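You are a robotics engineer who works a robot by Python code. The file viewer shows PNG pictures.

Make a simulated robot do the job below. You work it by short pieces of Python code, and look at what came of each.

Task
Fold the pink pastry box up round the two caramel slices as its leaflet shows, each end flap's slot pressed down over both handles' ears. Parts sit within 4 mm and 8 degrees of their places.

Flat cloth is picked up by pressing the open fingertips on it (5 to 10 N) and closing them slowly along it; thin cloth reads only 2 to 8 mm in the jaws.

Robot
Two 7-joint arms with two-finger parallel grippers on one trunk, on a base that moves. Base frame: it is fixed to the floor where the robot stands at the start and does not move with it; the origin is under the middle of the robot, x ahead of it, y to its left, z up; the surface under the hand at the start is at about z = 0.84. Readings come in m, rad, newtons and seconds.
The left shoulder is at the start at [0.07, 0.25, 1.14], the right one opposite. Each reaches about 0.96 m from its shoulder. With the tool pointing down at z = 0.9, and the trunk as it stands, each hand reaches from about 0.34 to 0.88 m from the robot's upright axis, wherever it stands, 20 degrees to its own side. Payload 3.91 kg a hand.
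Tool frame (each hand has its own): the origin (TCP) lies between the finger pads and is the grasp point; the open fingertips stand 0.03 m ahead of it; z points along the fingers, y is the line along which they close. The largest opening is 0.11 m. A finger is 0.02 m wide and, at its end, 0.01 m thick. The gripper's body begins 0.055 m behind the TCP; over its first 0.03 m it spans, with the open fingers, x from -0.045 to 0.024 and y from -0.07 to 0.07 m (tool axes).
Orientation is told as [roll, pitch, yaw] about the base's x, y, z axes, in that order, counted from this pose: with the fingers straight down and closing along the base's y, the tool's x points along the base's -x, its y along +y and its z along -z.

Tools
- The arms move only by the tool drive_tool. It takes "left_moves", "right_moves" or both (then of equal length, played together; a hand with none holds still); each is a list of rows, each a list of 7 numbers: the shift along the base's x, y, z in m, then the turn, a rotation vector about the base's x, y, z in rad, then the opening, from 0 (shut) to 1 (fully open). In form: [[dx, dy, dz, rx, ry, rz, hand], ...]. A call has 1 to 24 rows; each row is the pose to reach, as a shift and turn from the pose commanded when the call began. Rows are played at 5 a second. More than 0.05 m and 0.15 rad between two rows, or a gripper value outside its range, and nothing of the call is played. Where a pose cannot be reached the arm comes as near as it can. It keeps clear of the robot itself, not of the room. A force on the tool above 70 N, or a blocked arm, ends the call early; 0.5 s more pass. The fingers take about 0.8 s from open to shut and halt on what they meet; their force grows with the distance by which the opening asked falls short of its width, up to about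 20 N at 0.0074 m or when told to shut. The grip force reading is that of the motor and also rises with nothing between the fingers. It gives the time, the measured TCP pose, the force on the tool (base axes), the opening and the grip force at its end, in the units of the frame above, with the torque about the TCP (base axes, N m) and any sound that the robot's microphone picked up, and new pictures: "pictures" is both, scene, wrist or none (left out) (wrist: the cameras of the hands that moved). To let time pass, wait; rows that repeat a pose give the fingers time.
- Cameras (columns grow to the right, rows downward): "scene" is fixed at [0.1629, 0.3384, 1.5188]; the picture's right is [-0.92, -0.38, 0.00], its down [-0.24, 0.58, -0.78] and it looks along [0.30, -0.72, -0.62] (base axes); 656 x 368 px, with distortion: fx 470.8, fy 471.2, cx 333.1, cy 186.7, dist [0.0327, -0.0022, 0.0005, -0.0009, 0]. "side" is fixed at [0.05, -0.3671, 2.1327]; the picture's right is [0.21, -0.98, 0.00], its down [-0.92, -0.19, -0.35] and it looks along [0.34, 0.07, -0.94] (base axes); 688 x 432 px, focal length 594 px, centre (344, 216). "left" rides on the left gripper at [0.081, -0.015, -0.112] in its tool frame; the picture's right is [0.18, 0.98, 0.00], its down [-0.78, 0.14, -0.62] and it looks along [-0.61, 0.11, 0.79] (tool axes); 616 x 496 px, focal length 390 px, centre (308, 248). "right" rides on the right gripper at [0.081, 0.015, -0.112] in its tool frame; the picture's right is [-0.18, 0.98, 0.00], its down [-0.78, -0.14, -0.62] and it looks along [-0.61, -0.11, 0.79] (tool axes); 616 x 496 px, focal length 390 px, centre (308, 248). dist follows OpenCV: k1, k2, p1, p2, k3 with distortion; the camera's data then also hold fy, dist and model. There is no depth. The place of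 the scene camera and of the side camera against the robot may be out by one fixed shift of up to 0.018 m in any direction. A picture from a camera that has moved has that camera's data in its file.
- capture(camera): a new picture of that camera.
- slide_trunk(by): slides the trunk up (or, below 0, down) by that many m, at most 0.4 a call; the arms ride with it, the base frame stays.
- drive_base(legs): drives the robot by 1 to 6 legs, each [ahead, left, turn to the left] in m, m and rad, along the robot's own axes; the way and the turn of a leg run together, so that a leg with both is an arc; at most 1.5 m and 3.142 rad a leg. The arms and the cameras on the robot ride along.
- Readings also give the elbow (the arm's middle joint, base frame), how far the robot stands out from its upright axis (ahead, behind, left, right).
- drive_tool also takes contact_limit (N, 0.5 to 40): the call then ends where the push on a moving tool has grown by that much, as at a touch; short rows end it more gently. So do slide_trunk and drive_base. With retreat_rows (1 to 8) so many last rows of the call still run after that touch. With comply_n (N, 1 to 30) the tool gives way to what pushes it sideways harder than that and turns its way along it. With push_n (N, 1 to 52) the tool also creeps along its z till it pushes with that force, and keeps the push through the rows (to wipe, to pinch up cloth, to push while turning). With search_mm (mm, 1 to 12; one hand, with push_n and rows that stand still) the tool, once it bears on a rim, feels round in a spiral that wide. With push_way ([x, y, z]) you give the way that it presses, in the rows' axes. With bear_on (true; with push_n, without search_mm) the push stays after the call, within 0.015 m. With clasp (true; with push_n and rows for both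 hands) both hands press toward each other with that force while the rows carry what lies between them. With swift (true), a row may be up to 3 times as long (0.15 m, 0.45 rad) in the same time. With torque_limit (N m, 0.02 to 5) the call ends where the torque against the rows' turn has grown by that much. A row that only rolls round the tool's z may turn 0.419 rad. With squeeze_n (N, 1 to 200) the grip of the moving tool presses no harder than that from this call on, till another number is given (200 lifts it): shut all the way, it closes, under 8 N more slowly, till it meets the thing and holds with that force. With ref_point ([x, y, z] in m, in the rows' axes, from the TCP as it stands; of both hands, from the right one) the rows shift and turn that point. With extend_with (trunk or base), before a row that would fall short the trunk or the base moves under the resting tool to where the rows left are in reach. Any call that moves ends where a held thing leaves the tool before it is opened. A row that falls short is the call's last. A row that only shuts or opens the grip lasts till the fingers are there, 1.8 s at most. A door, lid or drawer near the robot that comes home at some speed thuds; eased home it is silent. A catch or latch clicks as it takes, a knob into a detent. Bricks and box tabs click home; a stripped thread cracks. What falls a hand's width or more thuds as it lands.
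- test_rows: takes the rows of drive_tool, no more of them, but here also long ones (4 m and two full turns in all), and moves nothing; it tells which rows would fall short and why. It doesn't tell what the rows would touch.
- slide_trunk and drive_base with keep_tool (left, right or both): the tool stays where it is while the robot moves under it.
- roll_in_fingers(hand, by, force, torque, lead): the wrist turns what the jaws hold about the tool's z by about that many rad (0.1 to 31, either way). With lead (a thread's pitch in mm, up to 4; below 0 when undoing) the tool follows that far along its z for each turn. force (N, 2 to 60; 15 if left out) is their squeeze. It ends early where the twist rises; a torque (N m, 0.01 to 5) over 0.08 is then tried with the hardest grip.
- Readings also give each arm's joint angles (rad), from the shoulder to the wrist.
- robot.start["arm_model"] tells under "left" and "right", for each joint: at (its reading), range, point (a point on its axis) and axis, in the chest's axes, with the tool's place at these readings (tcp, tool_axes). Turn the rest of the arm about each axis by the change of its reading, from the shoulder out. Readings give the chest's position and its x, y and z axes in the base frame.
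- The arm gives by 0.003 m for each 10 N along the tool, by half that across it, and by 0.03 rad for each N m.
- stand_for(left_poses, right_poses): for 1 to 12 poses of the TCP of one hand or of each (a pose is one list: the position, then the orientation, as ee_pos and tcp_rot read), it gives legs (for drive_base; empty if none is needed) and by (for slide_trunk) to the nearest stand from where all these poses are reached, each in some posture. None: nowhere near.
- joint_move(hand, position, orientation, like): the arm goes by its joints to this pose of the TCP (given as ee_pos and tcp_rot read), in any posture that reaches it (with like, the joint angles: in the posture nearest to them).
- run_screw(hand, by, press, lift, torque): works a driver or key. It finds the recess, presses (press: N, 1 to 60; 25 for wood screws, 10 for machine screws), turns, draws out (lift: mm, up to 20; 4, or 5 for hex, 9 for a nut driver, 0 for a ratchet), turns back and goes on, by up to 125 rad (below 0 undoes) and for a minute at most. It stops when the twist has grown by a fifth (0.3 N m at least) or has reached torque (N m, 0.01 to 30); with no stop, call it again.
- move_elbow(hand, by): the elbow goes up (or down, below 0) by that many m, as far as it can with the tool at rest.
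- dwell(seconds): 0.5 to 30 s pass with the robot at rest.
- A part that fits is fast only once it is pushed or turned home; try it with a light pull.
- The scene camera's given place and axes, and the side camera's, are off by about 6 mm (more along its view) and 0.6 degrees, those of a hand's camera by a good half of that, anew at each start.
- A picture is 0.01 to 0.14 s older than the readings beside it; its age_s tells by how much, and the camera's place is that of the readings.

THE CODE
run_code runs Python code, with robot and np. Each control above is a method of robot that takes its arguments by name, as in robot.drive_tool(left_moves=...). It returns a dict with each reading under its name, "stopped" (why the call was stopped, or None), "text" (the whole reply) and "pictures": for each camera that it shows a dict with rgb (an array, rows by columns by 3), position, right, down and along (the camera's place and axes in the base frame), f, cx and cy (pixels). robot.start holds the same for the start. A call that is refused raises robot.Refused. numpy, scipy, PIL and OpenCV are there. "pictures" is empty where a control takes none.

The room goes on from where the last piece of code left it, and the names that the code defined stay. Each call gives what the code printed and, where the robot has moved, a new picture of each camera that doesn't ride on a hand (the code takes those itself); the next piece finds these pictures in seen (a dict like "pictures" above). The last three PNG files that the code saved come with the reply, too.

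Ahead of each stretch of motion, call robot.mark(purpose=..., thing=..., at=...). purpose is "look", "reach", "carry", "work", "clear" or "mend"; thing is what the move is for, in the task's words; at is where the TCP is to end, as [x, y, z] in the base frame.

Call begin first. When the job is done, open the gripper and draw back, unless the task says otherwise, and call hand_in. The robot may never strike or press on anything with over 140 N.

Request:
begin()

```text
The code runs in /workdir/runs/start0.
time: 0.0
left_ee_pos: [0.4985, -0.0522, 1.1736]
left_tcp_rot: [0.003, 0.0, 0.0]
left_contact_force: [0.7, -0.2, 0.0]
left_wrist_torque: [-0.04, -0.01, 0.0]
left_grip_width: 0.1101
left_finger_force: 0.0
left_joint angles: [1.785, 0.155, -1.23, 1.597, -1.337, 1.93, -1.621]
left_elbow: [0.4586, 0.2918, 1.2309]
right_ee_pos: [0.4352, -0.4585, 1.1923]
right_tcp_rot: [0.002, 0.001, 0.0]
right_contact_force: [0.7, 0.2, 0.1]
right_wrist_torque: [-0.01, -0.02, 0.02]
right_grip_width: 0.1103
right_finger_force: 0.1
right_joint angles: [-0.007, 2.084, 0.309, 1.895, 2.15, -1.658, 0.435]
right_elbow: [0.0912, -0.5947, 1.3437]
trunk travel left (down, up): [-0.575, 0.365]
robot x, y, heading: [-0.0031, 0.0, -0.005]
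stands out: [0.547, 0.29, 0.362, 0.683]
chest position: [0.0037, -0.0025, 1.14]
chest axes: [[1.0, 0.0, -0.0032], [0.0, 1.0, 0.0017], [0.0032, -0.0017, 1.0]]
at 0 s; pictures: scene, side
```

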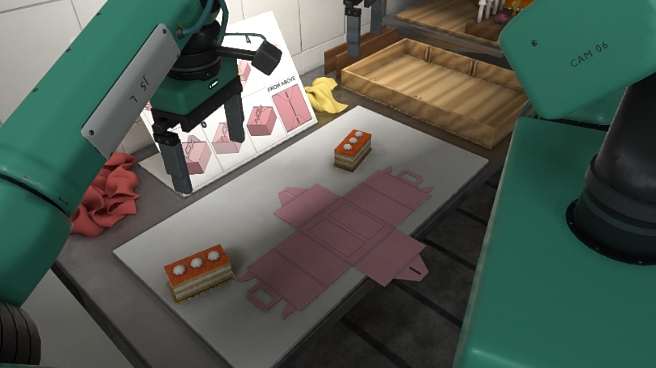

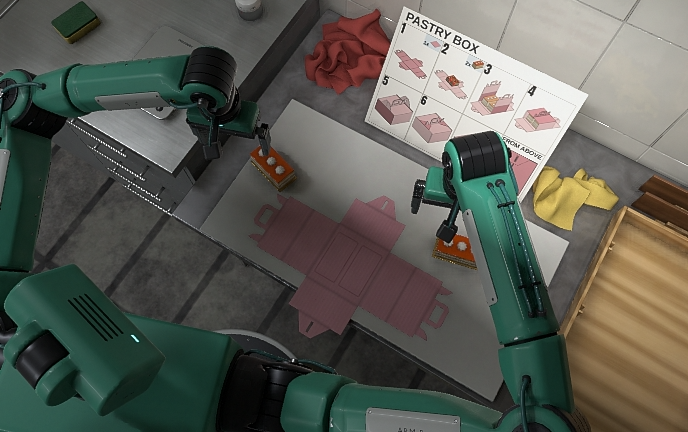

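```python
from PIL import Image
import cv2, json
print(robot.start.keys())
print(robot.start['text'])
print(robot.start['arm_model'])
def sv(p,name,scale=1,box=None):
    im=Image.fromarray(p['rgb'] if isinstance(p,dict) else p)
    if box: im=im.crop(box)
    if scale!=1: im=im.resize((int(im.width*scale),int(im.height*scale)),Image.LANCZOS)
    im.save(name)
P={}
for c in ['scene','side','left','right']:
    r=robot.capture(camera=c)
    P[c]=r['pictures'][c]
    print(c,{k:v for k,v in P[c].items() if k!='rgb'})
sv(P['left'],'l.png',1.5);sv(P['right'],'r.png',1.5)
sv(P['side'],'s.png',4,(350,0,600,210))
```

```text
dict_keys(['stopped', 'text', 'time', 'left_ee_pos', 'left_tcp_rot', 'left_contact_force', 'left_wrist_torque', 'left_grip_width', 'left_finger_force', 'left_joint angles', 'left_elbow', 'right_ee_pos', 'right_tcp_rot', 'right_contact_force', 'right_wrist_torque', 'right_grip_width', 'right_finger_force', 'right_joint angles', 'right_elbow', 'trunk travel left (down, up)', 'robot x, y, heading', 'stands out', 'chest position', 'chest axes', 'pictures', 'arm_model'])
time: 0.0
left_ee_pos: [0.4985, -0.0522, 1.1736]
left_tcp_rot: [0.003, 0.0, 0.0]
left_contact_force: [0.7, -0.2, 0.0]
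left_wrist_torque: [-0.04, -0.01, 0.0]
left_grip_width: 0.1101
left_finger_force: 0.0
left_joint angles: [1.785, 0.155, -1.23, 1.597, -1.337, 1.93, -1.621]
left_elbow: [0.4586, 0.2918, 1.2309]
right_ee_pos: [0.4352, -0.4585, 1.1923]
right_tcp_rot: [0.002, 0.001, 0.0]
right_contact_force: [0.7, 0.2, 0.1]
right_wrist_torque: [-0.01, -0.02, 0.02]
right_grip_width: 0.1103
right_finger_force: 0.1
right_joint angles: [-0.007, 2.084, 0.309, 1.895, 2.15, -1.658, 0.435]
right_elbow: [0.0912, -0.5947, 1.3437]
trunk travel left (down, up): [-0.575, 0.365]
robot x, y, heading: [-0.0031, 0.0, -0.005]
stands out: [0.547, 0.29, 0.362, 0.683]
chest position: [0.0037, -0.0025, 1.14]
chest axes: [[1.0, 0.0, -0.0032], [0.0, 1.0, 0.0017], [0.0032, -0.0017, 1.0]]
{'left': {'at': [1.78617, 0.15551, -1.22976, 1.59663, -1.3371, 1.93051, -1.62159], 'range': [[-1.15192, 2.96706], [-0.40143, 2.56563], [-2.56563, 2.56563], [0.03491, 2.51327], [-2.86234, 2.86234], [-2.00713, 2.00713], [-3.00197, 3.00197]], 'point': [[0.0663, 0.1764, 0.0002], [0.0663, 0.252, 0.0001], [0.182, 0.2706, 0.0258], [0.4535, 0.2955, 0.0929], [0.4781, 0.1875, 0.1393], [0.4895, -0.0475, 0.2284], [0.4899, -0.0476, 0.1734]], 'axis': [[0.0, -1.0, 0.0017], [-0.2168, 0.0017, 0.9762], [-0.9644, -0.1553, -0.2139], [0.2549, -0.3321, -0.9082], [-0.0451, 0.9341, -0.3542], [0.9987, 0.0508, 0.0068], [-0.0069, 0.002, 1.0]], 'slides': [False, False, False, False, False, False, False], 'tcp': [0.4908, -0.0478, 0.0384], 'tool_axes': [[-1.0, 0.0, -0.0069], [0.0, 1.0, -0.002], [0.0069, -0.002, -1.0]]}, 'right': {'at': [-0.00663, 2.08322, 0.30892, 1.89613, 2.15094, -1.65736, 0.43424], 'range': [[-1.15192, 2.96706], [-0.40143, 2.56563], [-2.56563, 2.56563], [0.03491, 2.51327], [-2.86234, 2.86234], [-2.00713, 2.00713], [-3.00197, 3.00197]], 'point':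 [[0.0663, -0.1724, 0.0008], [0.0663, -0.248, 0.001], [0.0665, -0.3525, 0.06], [0.086, -0.5933, 0.2029], [0.1991, -0.5591, 0.2246], [0.4263, -0.4535, 0.2474], [0.4266, -0.4536, 0.1924]], 'axis': [[0.0, -1.0, 0.0017], [-1.0, 0.0, 0.0034], [0.0017, -0.8707, 0.4917], [-0.3012, 0.4685, 0.8305], [0.903, 0.42, 0.0906], [0.4214, -0.9069, 0.0043], [0.0055, -0.0022, -1.0]], 'slides': [False, False, False, False, False, False, False], 'tcp': [0.4273, -0.4539, 0.0574], 'tool_axes': [[-1.0, -0.0008, -0.0055], [-0.0008, 1.0, -0.0022], [0.0055, -0.0022, -1.0]]}}
scene {'position': array([0.1629, 0.3384, 1.5188]), 'right': array([-0.9239, -0.3826,  0.    ]), 'down': array([-0.2389,  0.577 , -0.781 ]), 'along': array([ 0.2988, -0.7216, -0.6245]), 'f': 470.8, 'cx': 333.1, 'cy': 186.7, 'fy': 471.2, 'dist': array([ 0.0327, -0.0022,  0.0005, -0.0009,  0.    ]), 'model': 'radial', 'age_s': 0.049}
side {'position': array([ 0.05  , -0.3671,  2.1327]), 'right': array([ 0.2077, -0.9782,  0.    ]), 'down': array([-0.9166, -0.1947, -0.3493]), 'along': array([ 0.3417,  0.0726, -0.937 ]), 'f': 593.5, 'cx': 344.0, 'cy': 216.0, 'age_s': 0.043}
left {'position': array([ 0.4179, -0.0669,  1.2864]), 'right': array([-0.1772,  0.9842,  0.0018]), 'down': array([0.7756, 0.1385, 0.6158]), 'along': array([ 0.6058,  0.1106, -0.7879]), 'f': 390.0, 'cx': 308.0, 'cy': 248.0, 'age_s': 0.034}
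right {'position': array([ 0.3549, -0.4446,  1.3037]), 'right': array([0.1774, 0.9841, 0.002 ]), 'down': array([ 0.7765, -0.1412,  0.6141]), 'along': array([ 0.6046, -0.1073, -0.7892]), 'f': 390.0, 'cx': 308.0, 'cy': 248.0, 'age_s': 0.023}
at 0 s; pictures: l.png, r.png, s.png
```

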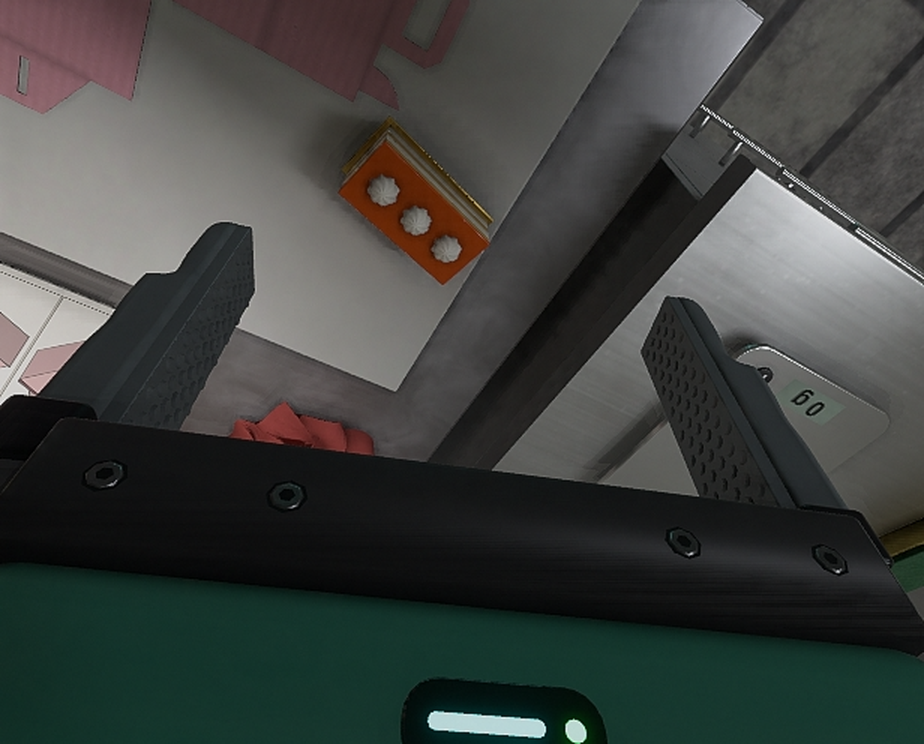

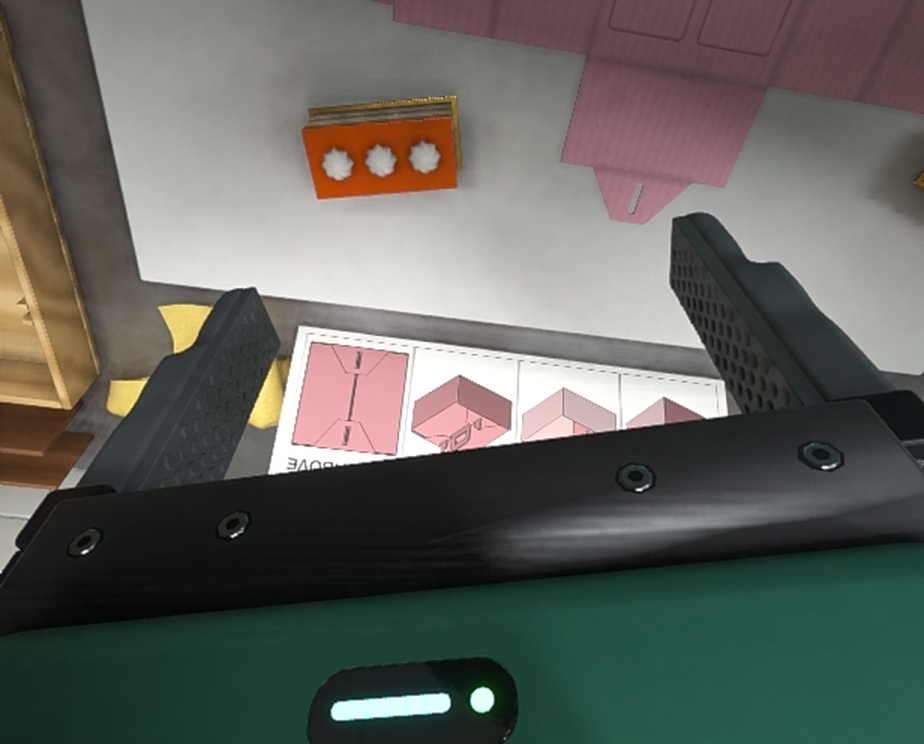

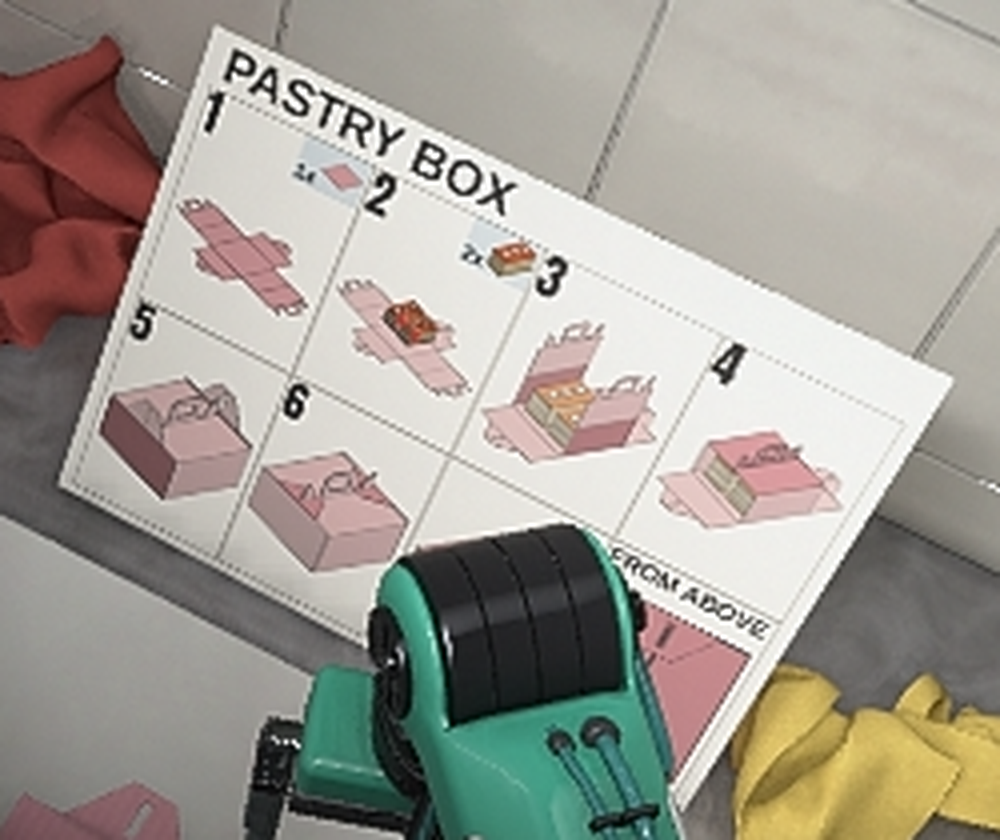

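```python
from scipy.spatial.transform import Rotation as Rot
def proj(p,X):
    X=np.asarray(X,float); d=X-p['position']
    x=d@p['right'];y=d@p['down'];z=d@p['along']
    x=x/z;y=y/z
    if 'dist' in p:
        k1,k2,p1,p2,k3=p['dist'];r2=x*x+y*y
        rad=1+k1*r2+k2*r2**2+k3*r2**3
        x,y=x*rad+2*p1*x*y+p2*(r2+2*x*x),y*rad+p1*(r2+2*y*y)+2*p2*x*y
    return np.stack([p['cx']+p['f']*x,p['cy']+p.get('fy',p['f'])*y],-1)
def ray(p,u,v):
    x=(u-p['cx'])/p['f'];y=(v-p['cy'])/p.get('fy',p['f'])
    if 'dist' in p:
        K=np.array([[p['f'],0,p['cx']],[0,p['fy'],p['cy']],[0,0,1]])
        x,y=cv2.undistortPoints(np.array([[[u,v]]],float),K,np.array(p['dist']))[0,0]
    d=p['along']+x*p['right']+y*p['down'];return d/np.linalg.norm(d)
def onz(p,u,v,z):
    d=ray(p,u,v);return p['position']+d*(z-p['position'][2])/d[2]
def tri(obs):
    A=np.zeros((3,3));b=np.zeros(3)
    for p,u,v in obs:
        d=ray(p,u,v);M=np.eye(3)-np.outer(d,d);A+=M;b+=M@p['position']
    X=np.linalg.solve(A,b)
    return X,[np.round(proj(p,X)-[u,v],1) for p,u,v in obs]
def warp(p,O,U,V,ur,vr,res=0.001,interp=cv2.INTER_CUBIC):
    # picture column along U from ur[0] to ur[1]; row along V
    nu=int(round(abs(ur[1]-ur[0])/res));nv=int(round(abs(vr[1]-vr[0])/res))
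    u=ur[0]+np.sign(ur[1]-ur[0])*res*np.arange(nu);v=vr[0]+np.sign(vr[1]-vr[0])*res*np.arange(nv)
    uu,vv=np.meshgrid(u,v)
    X=np.asarray(O)+uu[...,None]*np.asarray(U)+vv[...,None]*np.asarray(V)
    m=proj(p,X).astype(np.float32)
    return cv2.remap(p['rgb'],m[...,0],m[...,1],interp)
def top(p,z,xr=(0.8,0.15),yr=(0.15,-0.75),res=0.001,grid=0.05):
    im=warp(p,[0,0,z],[0,1,0],[1,0,0],yr,xr,res).copy()
    if grid:
        for x in np.arange(np.ceil(xr[1]/grid)*grid,xr[0],grid):
            r=int(round((xr[0]-x)/res));cv2.line(im,(0,r),(12,r),(0,255,255),1);cv2.putText(im,'%.2f'%x,(14,r+4),0,0.4,(0,255,255),1)
        for y in np.arange(np.ceil(yr[1]/grid)*grid,yr[0],grid):
            c=int(round((yr[0]-y)/res));cv2.line(im,(c,0),(c,12),(0,255,255),1);cv2.putText(im,'%.2f'%y,(c-18,24),0,0.4,(0,255,255),1)
    return im
sv(top(P['side'],0.84),'a.png');sv(top(P['scene'],0.84),'b.png');sv(top(P['right'],0.84),'c.png')
```

```text
at 0 s; pictures: a.png, b.png, c.png
```

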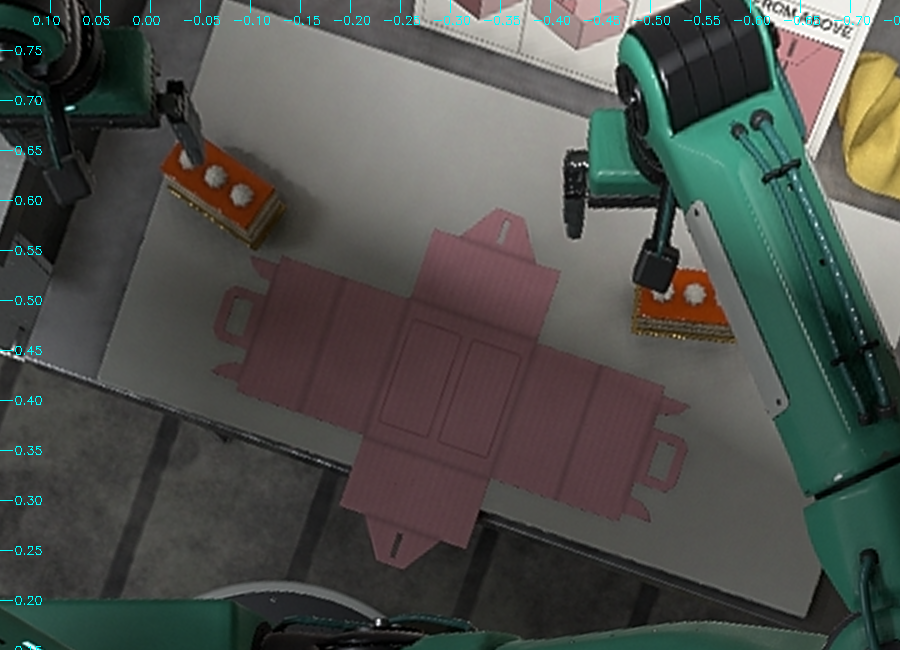

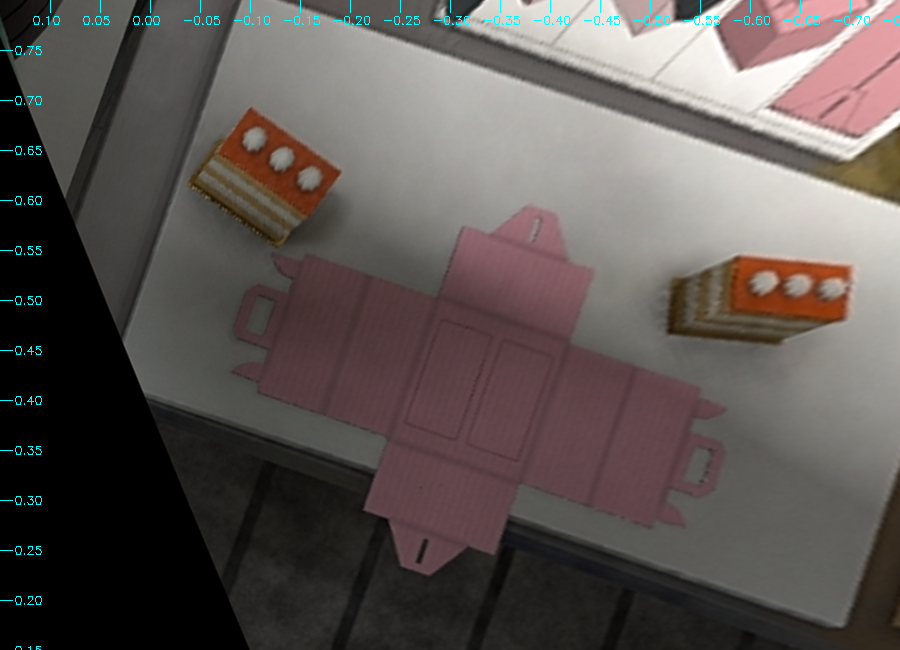

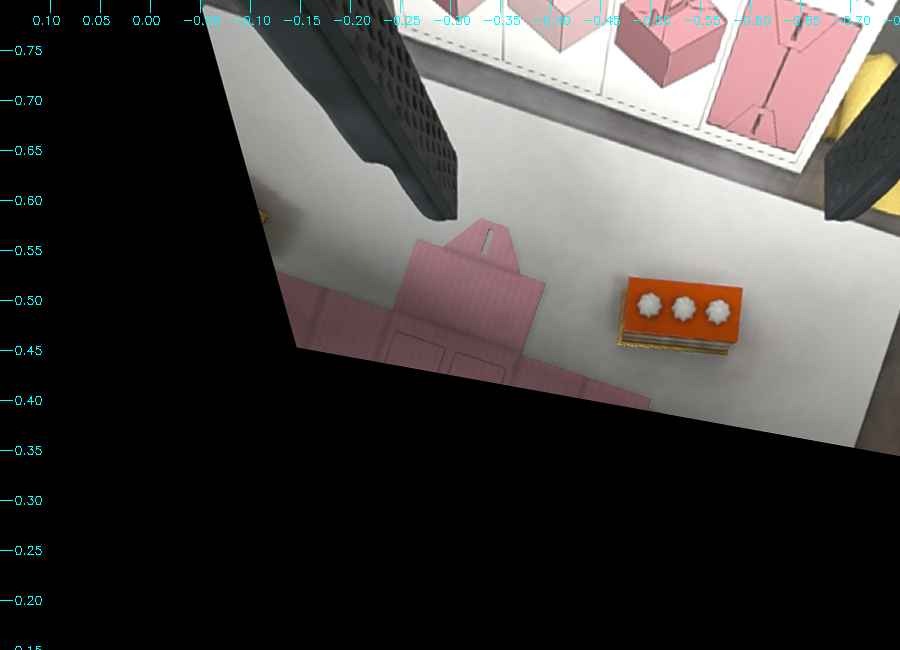

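```python
def zoom(p,box,s,name,step=20):
    a=p['rgb'] if isinstance(p,dict) else p
    x0,y0,x1,y1=box
    im=cv2.resize(a[y0:y1,x0:x1],None,fx=s,fy=s,interpolation=cv2.INTER_CUBIC).copy()
    for x in range((x0+step-1)//step*step,x1,step):
        c=int((x-x0+0.5)*s);cv2.line(im,(c,0),(c,8),(0,255,255),1);cv2.putText(im,str(x),(c-12,20),0,0.4,(0,255,255),1)
    for y in range((y0+step-1)//step*step,y1,step):
        c=int((y-y0+0.5)*s);cv2.line(im,(0,c),(8,c),(0,255,255),1);cv2.putText(im,str(y),(10,c+4),0,0.4,(0,255,255),1)
    Image.fromarray(im).save(name)
zoom(P['side'],(230,130,490,360),4,'a.png');zoom(P['scene'],(150,110,450,340),4,'b.png');zoom(P['right'],(180,0,616,200),3,'c.png')
```

```text
at 0 s; pictures: a.png, b.png, c.png
```

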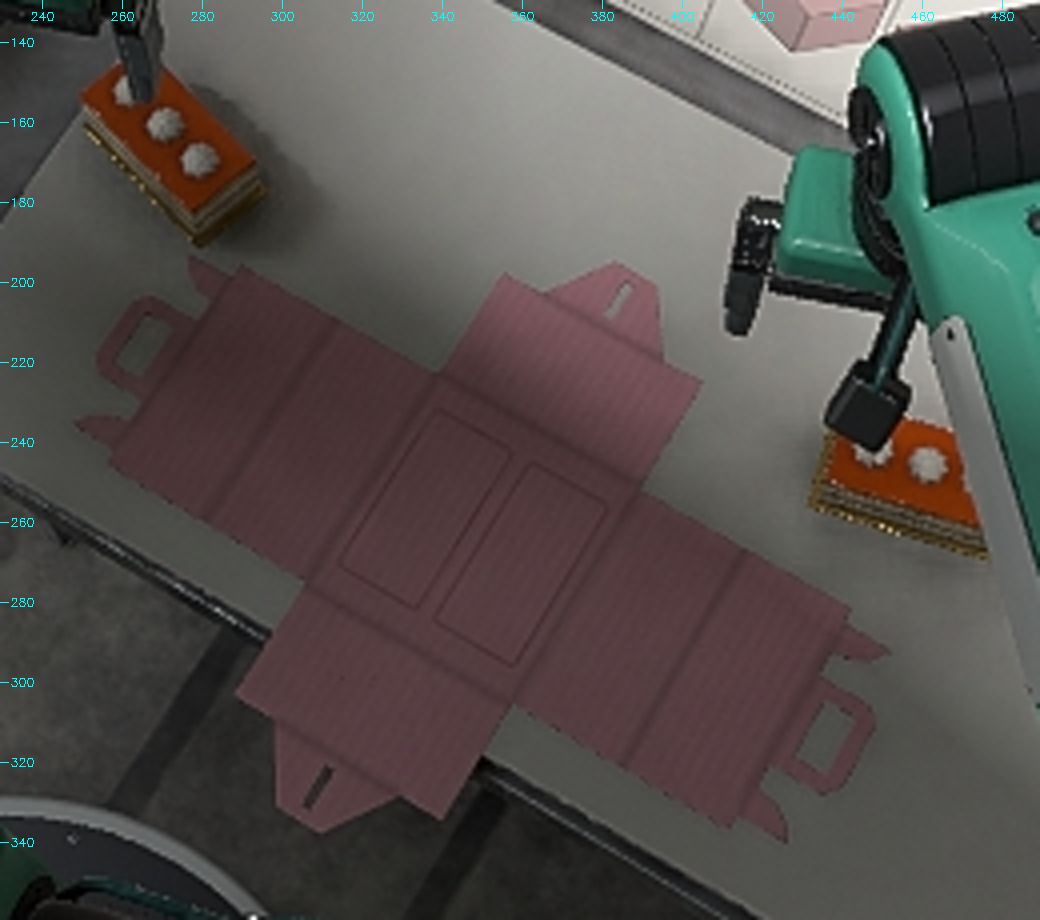

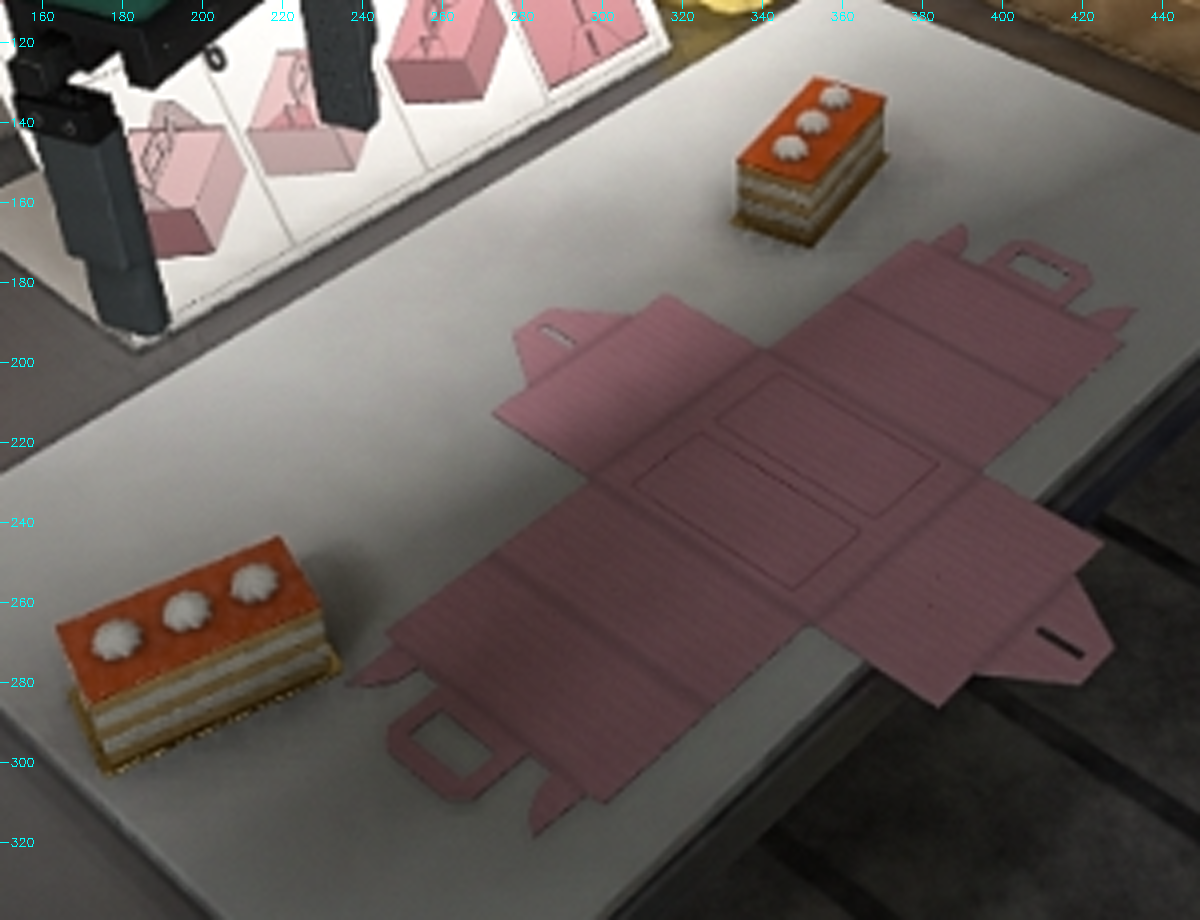

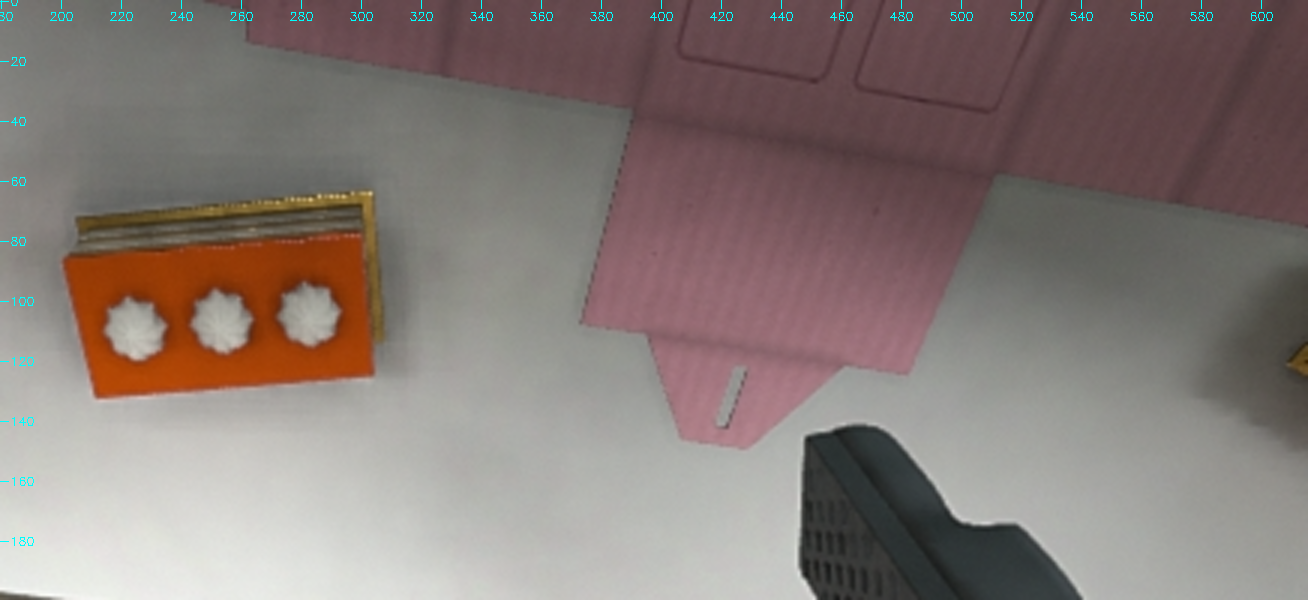

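```python
zoom(P['left'],(0,0,360,280),3,'a.png')
zoom(P['scene'],(130,0,330,200),5,'b.png')
zoom(P['right'],(170,200,490,330),4,'c.png')
```

```text
at 0 s; pictures: a.png, b.png, c.png
```

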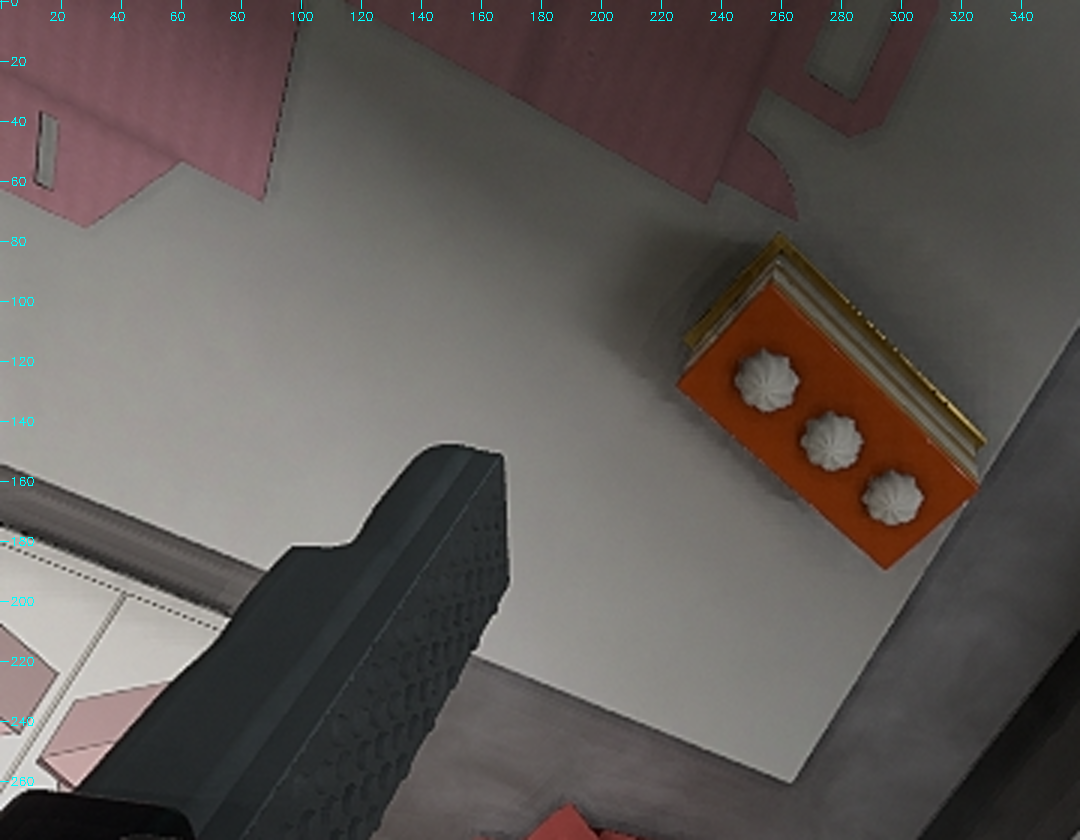

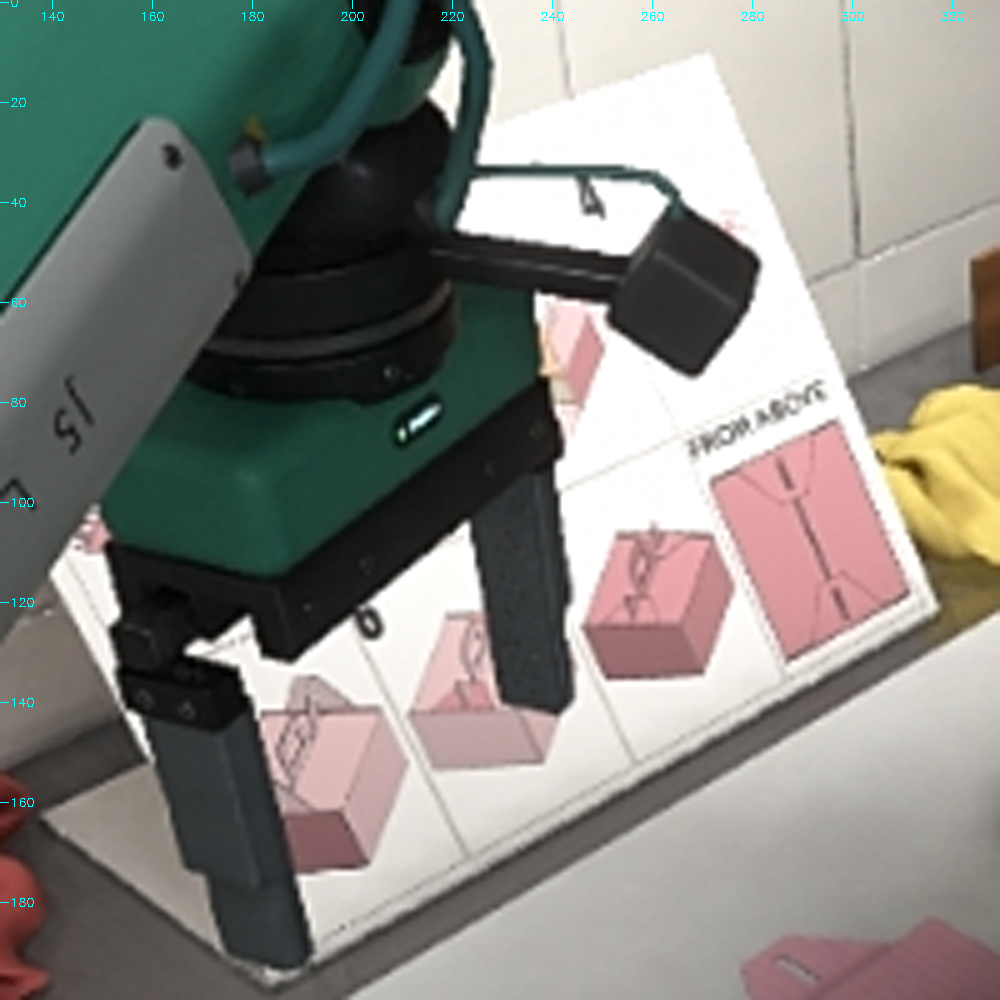

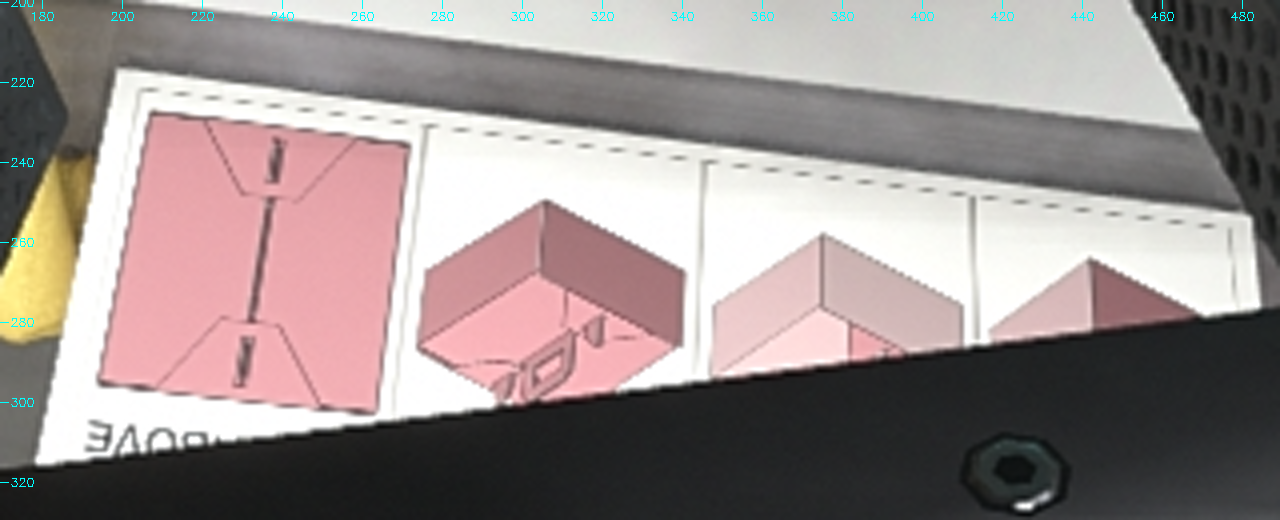

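```python
from scipy.optimize import least_squares
def Z(x0,y0,s,d): return {k:(x0+v[0]/s-0.5,y0+v[1]/s-0.5) for k,v in d.items()}
# names: kind, su (left=+1), sv (far=+1)
OBS={}
OBS['side']=Z(230,130,4,{('ew',1,1):(505,273),('ew',-1,1):(703,381),('b',1,1):(441,373),('b',-1,1):(642,488),('b',1,-1):(305,583),('b',-1,-1):(514,704),
 ('ew',1,-1):(236,695),('ew',-1,-1):(443,820),('lid',1,1):(240,265),('lid',1,-1):(107,462),('lid',-1,1):(851,608),('lid',-1,-1):(728,828),
 ('ear',1,1):(190,255),('ear',1,-1):(76,424),('ear',-1,1):(891,652),('ear',-1,-1):(787,843),('ft',1,1):(617,261),('ft',-1,1):(657,282),('fb',1,1):(547,293),('fb',-1,1):(664,360),
 ('ft',1,-1):(277,806),('ft',-1,-1):(321,833),('fb',1,-1):(275,720),('fb',-1,-1):(399,797),
 ('L',-1,1):(255,160),('L',-1,-1):(193,209),('L',1,-1):(82,100)})
OBS['scene']=Z(150,110,4,{('ew',1,1):(492,413),('ew',-1,1):(667,293),('b',1,1):(588,478),('b',-1,1):(765,349),('b',1,-1):(812,626),('b',-1,-1):(982,472),
 ('ew',1,-1):(938,708),('ew',-1,-1):(1104,544),('lid',1,1):(386,632),('lid',1,-1):(604,804),('lid',-1,1):(917,239),('lid',-1,-1):(1127,343),
 ('ear',1,1):(345,686),('ear',1,-1):(534,838),('ear',-1,1):(964,223),('ear',-1,-1):(1138,308),('ft',1,1):(513,332),('ft',-1,1):(551,307),('fb',1,1):(527,388),('fb',-1,1):(632,316),
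 ('ft',1,-1):(1082,684),('ft',-1,-1):(1115,647),('fb',1,-1):(975,676),('fb',-1,-1):(1075,575),
 ('L',-1,1):(280,536),('L',-1,-1):(322,606),('L',1,-1):(92,703),('L',1,1):(56,628),
 ('R',1,1):(737,162),('R',1,-1):(815,183),('R',-1,-1):(886,97),('R',-1,1):(815,77)})
OBS['right']=Z(180,0,3,{('ew',-1,1):(581,323),('ew',1,1):(910,375),('b',-1,1):(633,108),('b',1,1):(993,175),('lid',-1,1):(246,42),('ft',-1,1):(681,439),('ft',1,1):(748,449),('fb',-1,1):(648,335),('fb',1,1):(845,367),
 ('R',-1,-1):(64,257),('R',1,-1):(362,236),('R',1,1):(374,376),('R',-1,1):(96,398)})
OBS['left']=Z(0,0,3,{('ew',1,1):(264,202),('fb',1,1):(183,162),('ft',1,1):(87,228),('lid',1,1):(708,204),('ear',1,1):(798,221),
 ('L',-1,-1):(772,283),('L',-1,1):(677,384),('L',1,1):(886,570),('L',1,-1):(978,488)})
kinds=['b','ew','lid','ear','ft','fb']
init=dict(b=(0.065,0.07),ew=(0.065,0.14),lid=(0.2,0.07),ear=(0.23,0.06),ft=(0.015,0.18),fb=(0.04,0.14))
cams=['side','scene','left','right']
def adj(p,dx,dr):
    q=dict(p);R=Rot.from_rotvec(dr).as_matrix();q['position']=p['position']+dx
    for k in ['right','down','along']: q[k]=R@p[k]
    return q
def pt(x,key):
    k,su,sw=key
    if k in 'LR':
        o=16 if k=='L' else 19
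        c=x[o:o+3];hl,hw,hh=x[22:25]
        th=c[2];return np.array([c[0]+sw*hw*np.cos(th)-su*hl*np.sin(th),c[1]+sw*hw*np.sin(th)+su*hl*np.cos(th),x[2]+hh])
    i=kinds.index(k);a,b=x[4+2*i:6+2*i];th=x[3]
    return np.array([x[0]+sw*b*np.cos(th)-su*a*np.sin(th),x[1]+sw*b*np.sin(th)+su*a*np.cos(th),x[2]])
def camset(x):
    out={}
    for i,c in enumerate(cams):
        d=x[25+6*i:31+6*i].copy()
        out[c]=adj(P[c],d[:3],d[3:])
    return out
def res(x):
    r=[];C=camset(x)
    for i,c in enumerate(cams):
        for k,uv in OBS[c].items(): r+=list((proj(C[c],pt(x,k))-uv)/0.5)
        d=x[25+6*i:31+6*i]
        r+=list(d[:3]/(0.012 if i<2 else 0.002))+list(d[3:]/(0.007 if i<2 else 0.004))
    return np.array(r)
x0=np.r_[0.41,-0.29,0.84,-0.3,np.array([init[k] for k in kinds]).ravel(),0.6,-0.07,-0.6,0.48,-0.52,-0.1,0.05,0.025,0.05,np.zeros(24)]
s=least_squares(res,x0);x=s.x
np.set_printoptions(precision=4,suppress=True,linewidth=160)
print('cost',np.sqrt(np.mean(s.fun**2)));sd=np.sqrt(np.diag(np.linalg.inv(s.jac.T@s.jac)))
print('pose',x[:4],sd[:4]);print(dict(zip(kinds,x[4:16].reshape(-1,2))));print('L',x[16:19],'R',x[19:22],'dims',x[22:25]);print(x[25:].reshape(4,6))
X0=x.copy();C0=camset(x)
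```

```text
cost 0.5846011807554007
pose [ 0.3986 -0.2876  0.8542 -0.3321] [0.0018 0.0018 0.0039 0.0026]
{'b': array([0.0661, 0.0714]), 'ew': array([0.0659, 0.144 ]), 'lid': array([0.199 , 0.0703]), 'ear': array([0.2288, 0.0599]), 'ft': array([0.0139, 0.1831]), 'fb': array([0.0397, 0.1447])}
L [ 0.5873 -0.0686 -0.6208] R [ 0.4744 -0.5219 -0.1064] dims [0.0497 0.0239 0.0431]
[[-0.0036  0.0047 -0.0035  0.0071  0.0037 -0.0011]
 [-0.0028  0.0053 -0.0093  0.0087  0.0005  0.0039]
 [-0.0003 -0.0001  0.     -0.0009  0.0012  0.0019]
 [ 0.0005 -0.0002  0.0003  0.0011 -0.0001 -0.0032]]
at 0 s; pictures: none, as the robot has not moved
```

```python
th=X0[3];BO=np.array([X0[0],X0[1],X0[2]]);BV=np.array([np.cos(th),np.sin(th),0]);BU=np.array([-np.sin(th),np.cos(th),0]);EZ=np.array([0,0,1.])
def topb(p,h=0,ur=(0.26,-0.26),vr=(0.2,-0.2),res=0.0004,grid=0.02,gain=1):
    im=warp(p,BO+h*EZ,BU,BV,ur,vr,res).copy()
    im=np.clip(im.astype(float)*gain,0,255).astype(np.uint8)
    for v in np.arange(np.ceil(vr[1]/grid)*grid,vr[0],grid):
        r=int(round((vr[0]-v)/res));cv2.line(im,(0,r),(12,r),(0,255,255),1);cv2.putText(im,'%d'%round(v*1000),(14,r+4),0,0.4,(0,255,255),1)
    for u in np.arange(np.ceil(ur[1]/grid)*grid,ur[0],grid):
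        c=int(round((ur[0]-u)/res));cv2.line(im,(c,0),(c,12),(0,255,255),1);cv2.putText(im,'%d'%round(u*1000),(c-14,24),0,0.4,(0,255,255),1)
    return im
def avgcap(c,n=8):
    ps=[robot.capture(camera=c)['pictures'][c] for i in range(n)]
    q=dict(ps[-1]);q['rgb']=np.mean([p['rgb'].astype(float) for p in ps],0).round().astype(np.uint8);return q
for c in cams: C0[c]['rgb']=avgcap(c,6)['rgb']
sv(topb(C0['scene'],gain=1.6),'a.png');sv(topb(C0['side'],gain=1.6),'b.png')
a=topb(C0['left'],ur=(0.26,-0.04),vr=(0.2,0.0),res=0.00025,grid=0.01,gain=1.6);sv(a,'c.png')
```

```text
at 0 s; pictures: a.png, b.png, c.png
```

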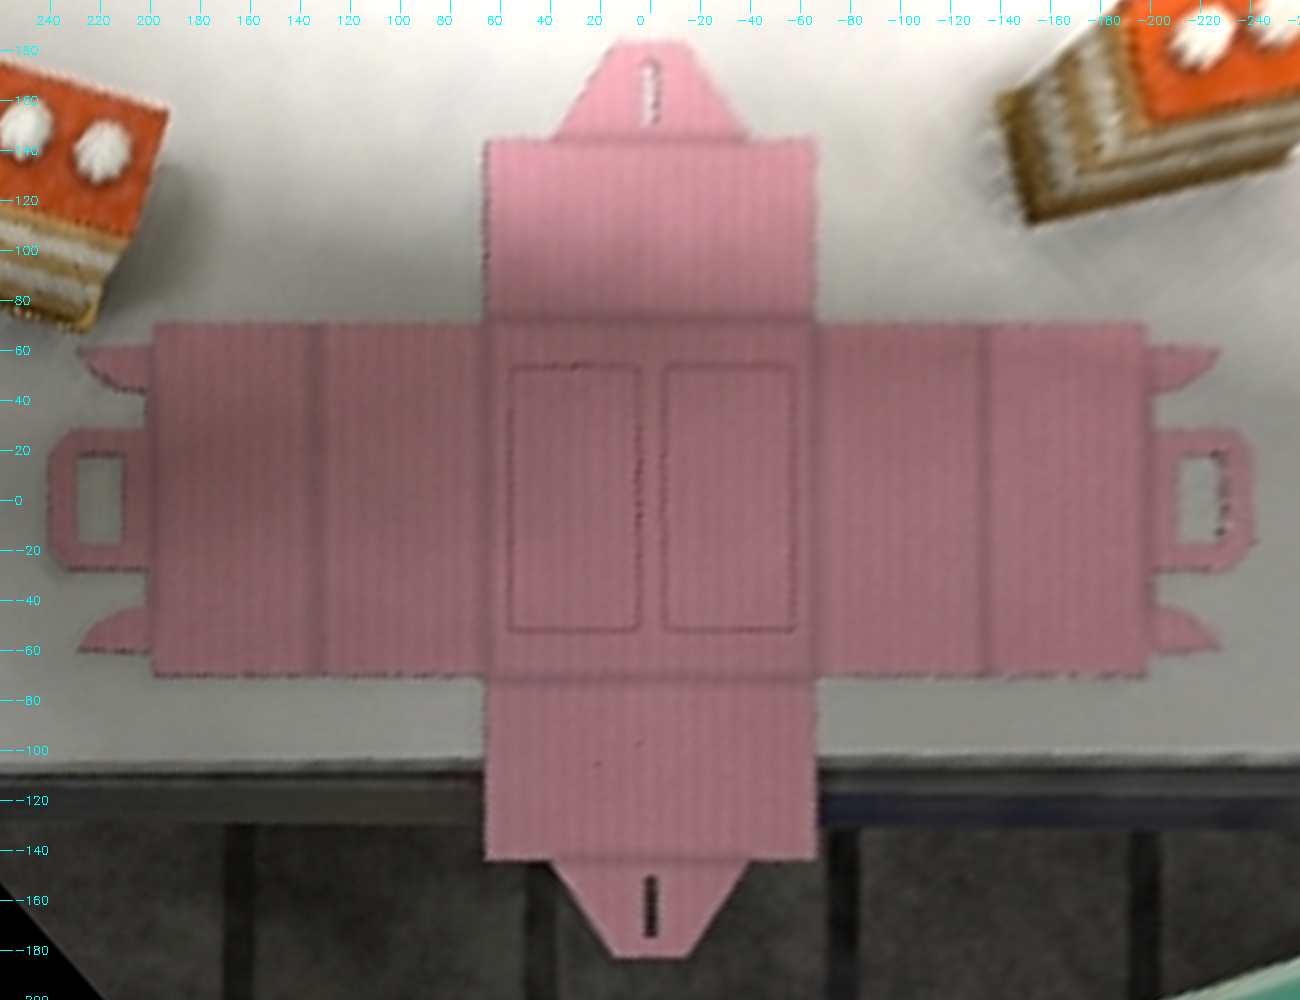

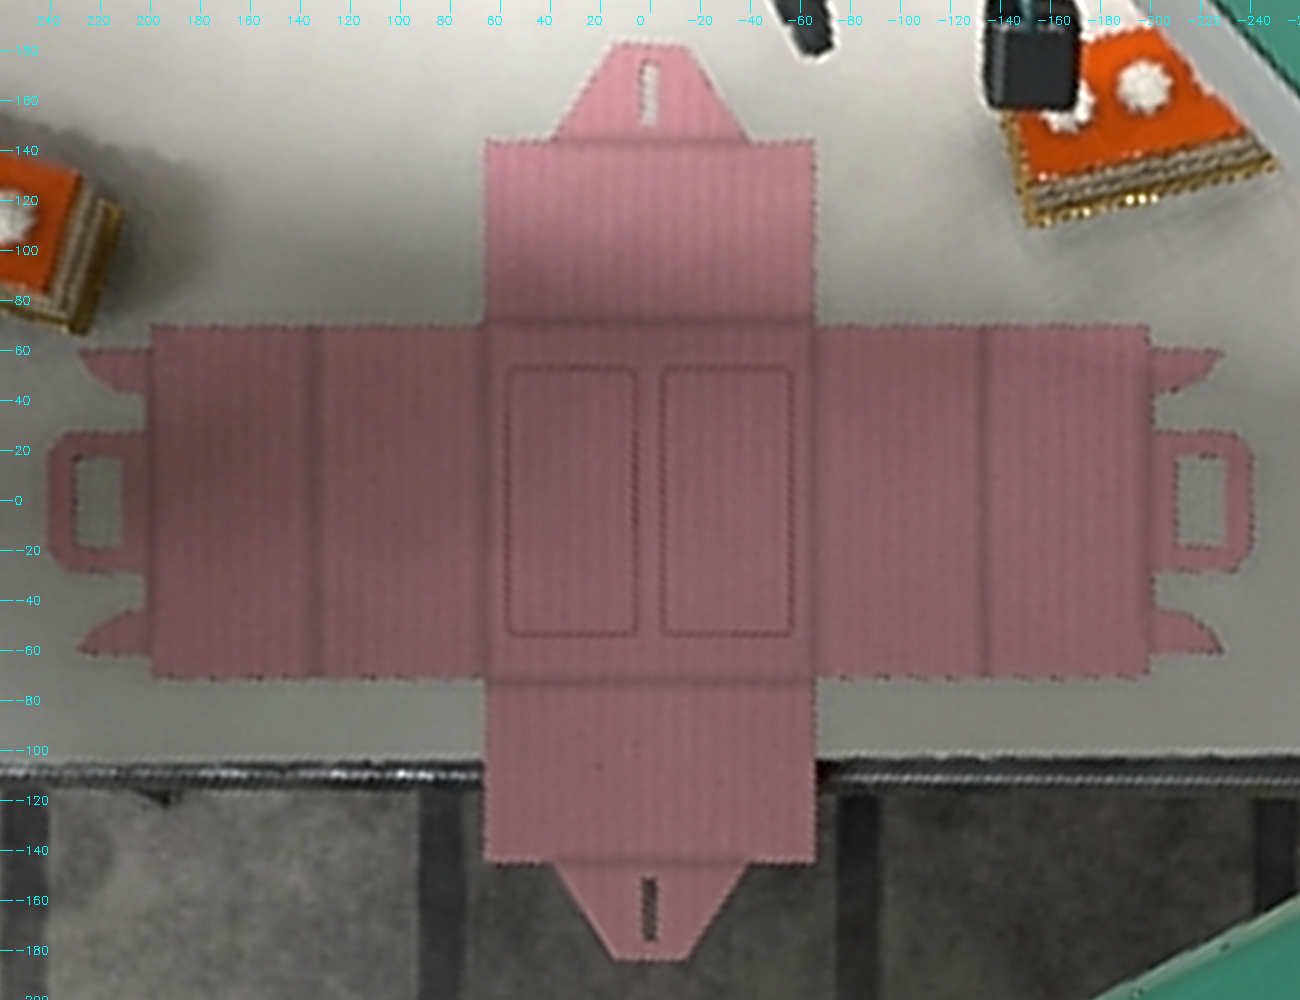

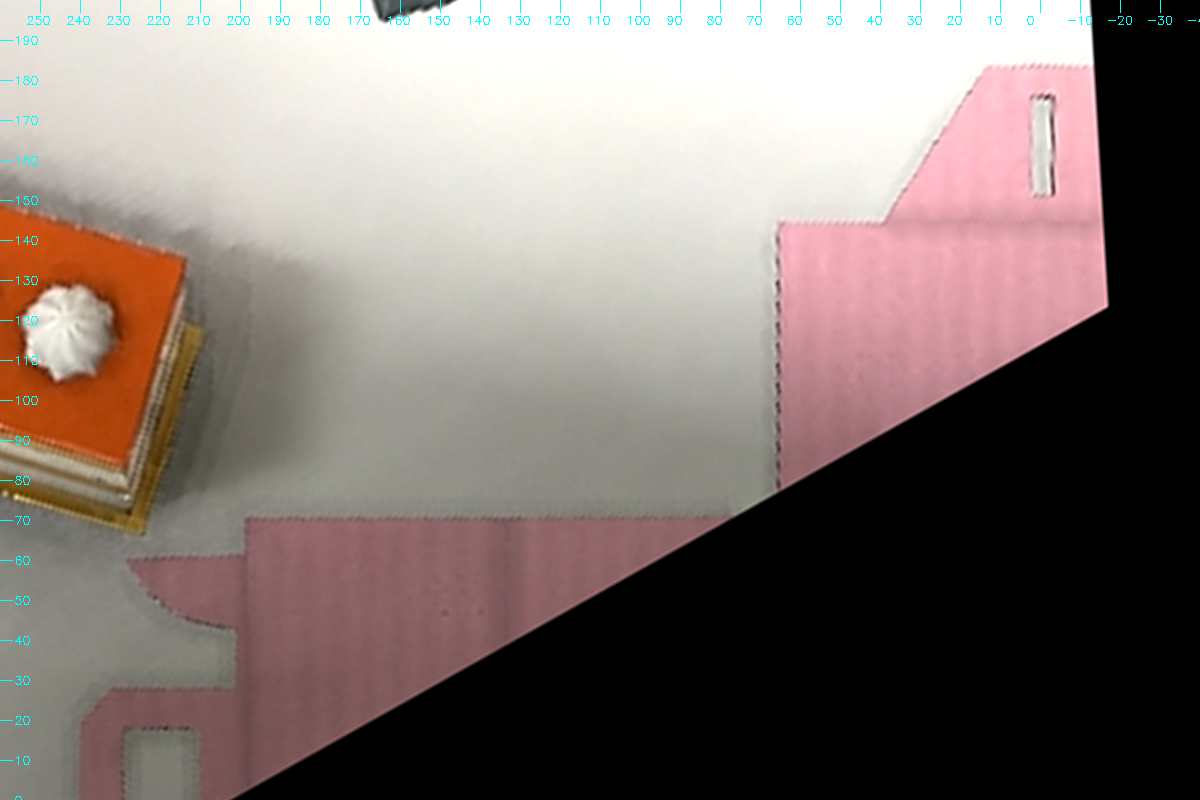

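```python
R0=np.diag([-1.,1,-1])
def toolR(rpy): return Rot.from_euler('xyz',rpy).as_matrix()@R0
def rpy_of(R): return Rot.from_matrix(R@R0.T).as_euler('xyz')
st=robot.start
for h in ['left','right']:
    R=toolR(st[h+'_tcp_rot']);p=np.array(st[h+'_ee_pos'])
    c=P[h];print(h,R.T@(c['position']-p),R.T@c['right'],R.T@c['down'],R.T@c['along'])
    im=cv2.resize(C0[h]['rgb'],None,fx=2,fy=2,interpolation=cv2.INTER_CUBIC);im=np.clip(im*1.8,0,255).astype(np.uint8)
    for sy in (-1,1):
        q=np.array([[0.01,sy*0.055,-0.02],[0.01,sy*0.055,0.03],[-0.01,sy*0.055,0.03],[-0.01,sy*0.055,-0.02]])
        uv=proj(c,p+q@R.T);print(uv.round(1).tolist())
        cv2.polylines(im,[((uv+0.5)*2).round().astype(np.int32)],False,(255,255,0),1)
    Image.fromarray(im[230:720]).save(h+'.png')
```

```text
left [ 0.0806 -0.0144 -0.1128] [0.1772 0.9842 0.0012] [-0.7756  0.1403 -0.6154] [-0.6058  0.1082  0.7882]
[[124.8, 219.8], [172.8, 147.6], [174.4, 192.2], [131.6, 271.4]]
[[484.5, 271.2], [441.9, 191.9], [424.7, 230.4], [458.5, 313.8]]
right [ 0.0804  0.0141 -0.1113] [-0.1774  0.9841 -0.0002] [-0.7759 -0.14   -0.6152] [-0.6054 -0.1089  0.7884]
[[130.6, 274.0], [173.9, 193.4], [191.2, 232.1], [156.9, 316.8]]
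[[494.6, 222.3], [445.4, 148.9], [443.7, 193.8], [487.4, 274.4]]
at 0 s; pictures: left.png, right.png
```

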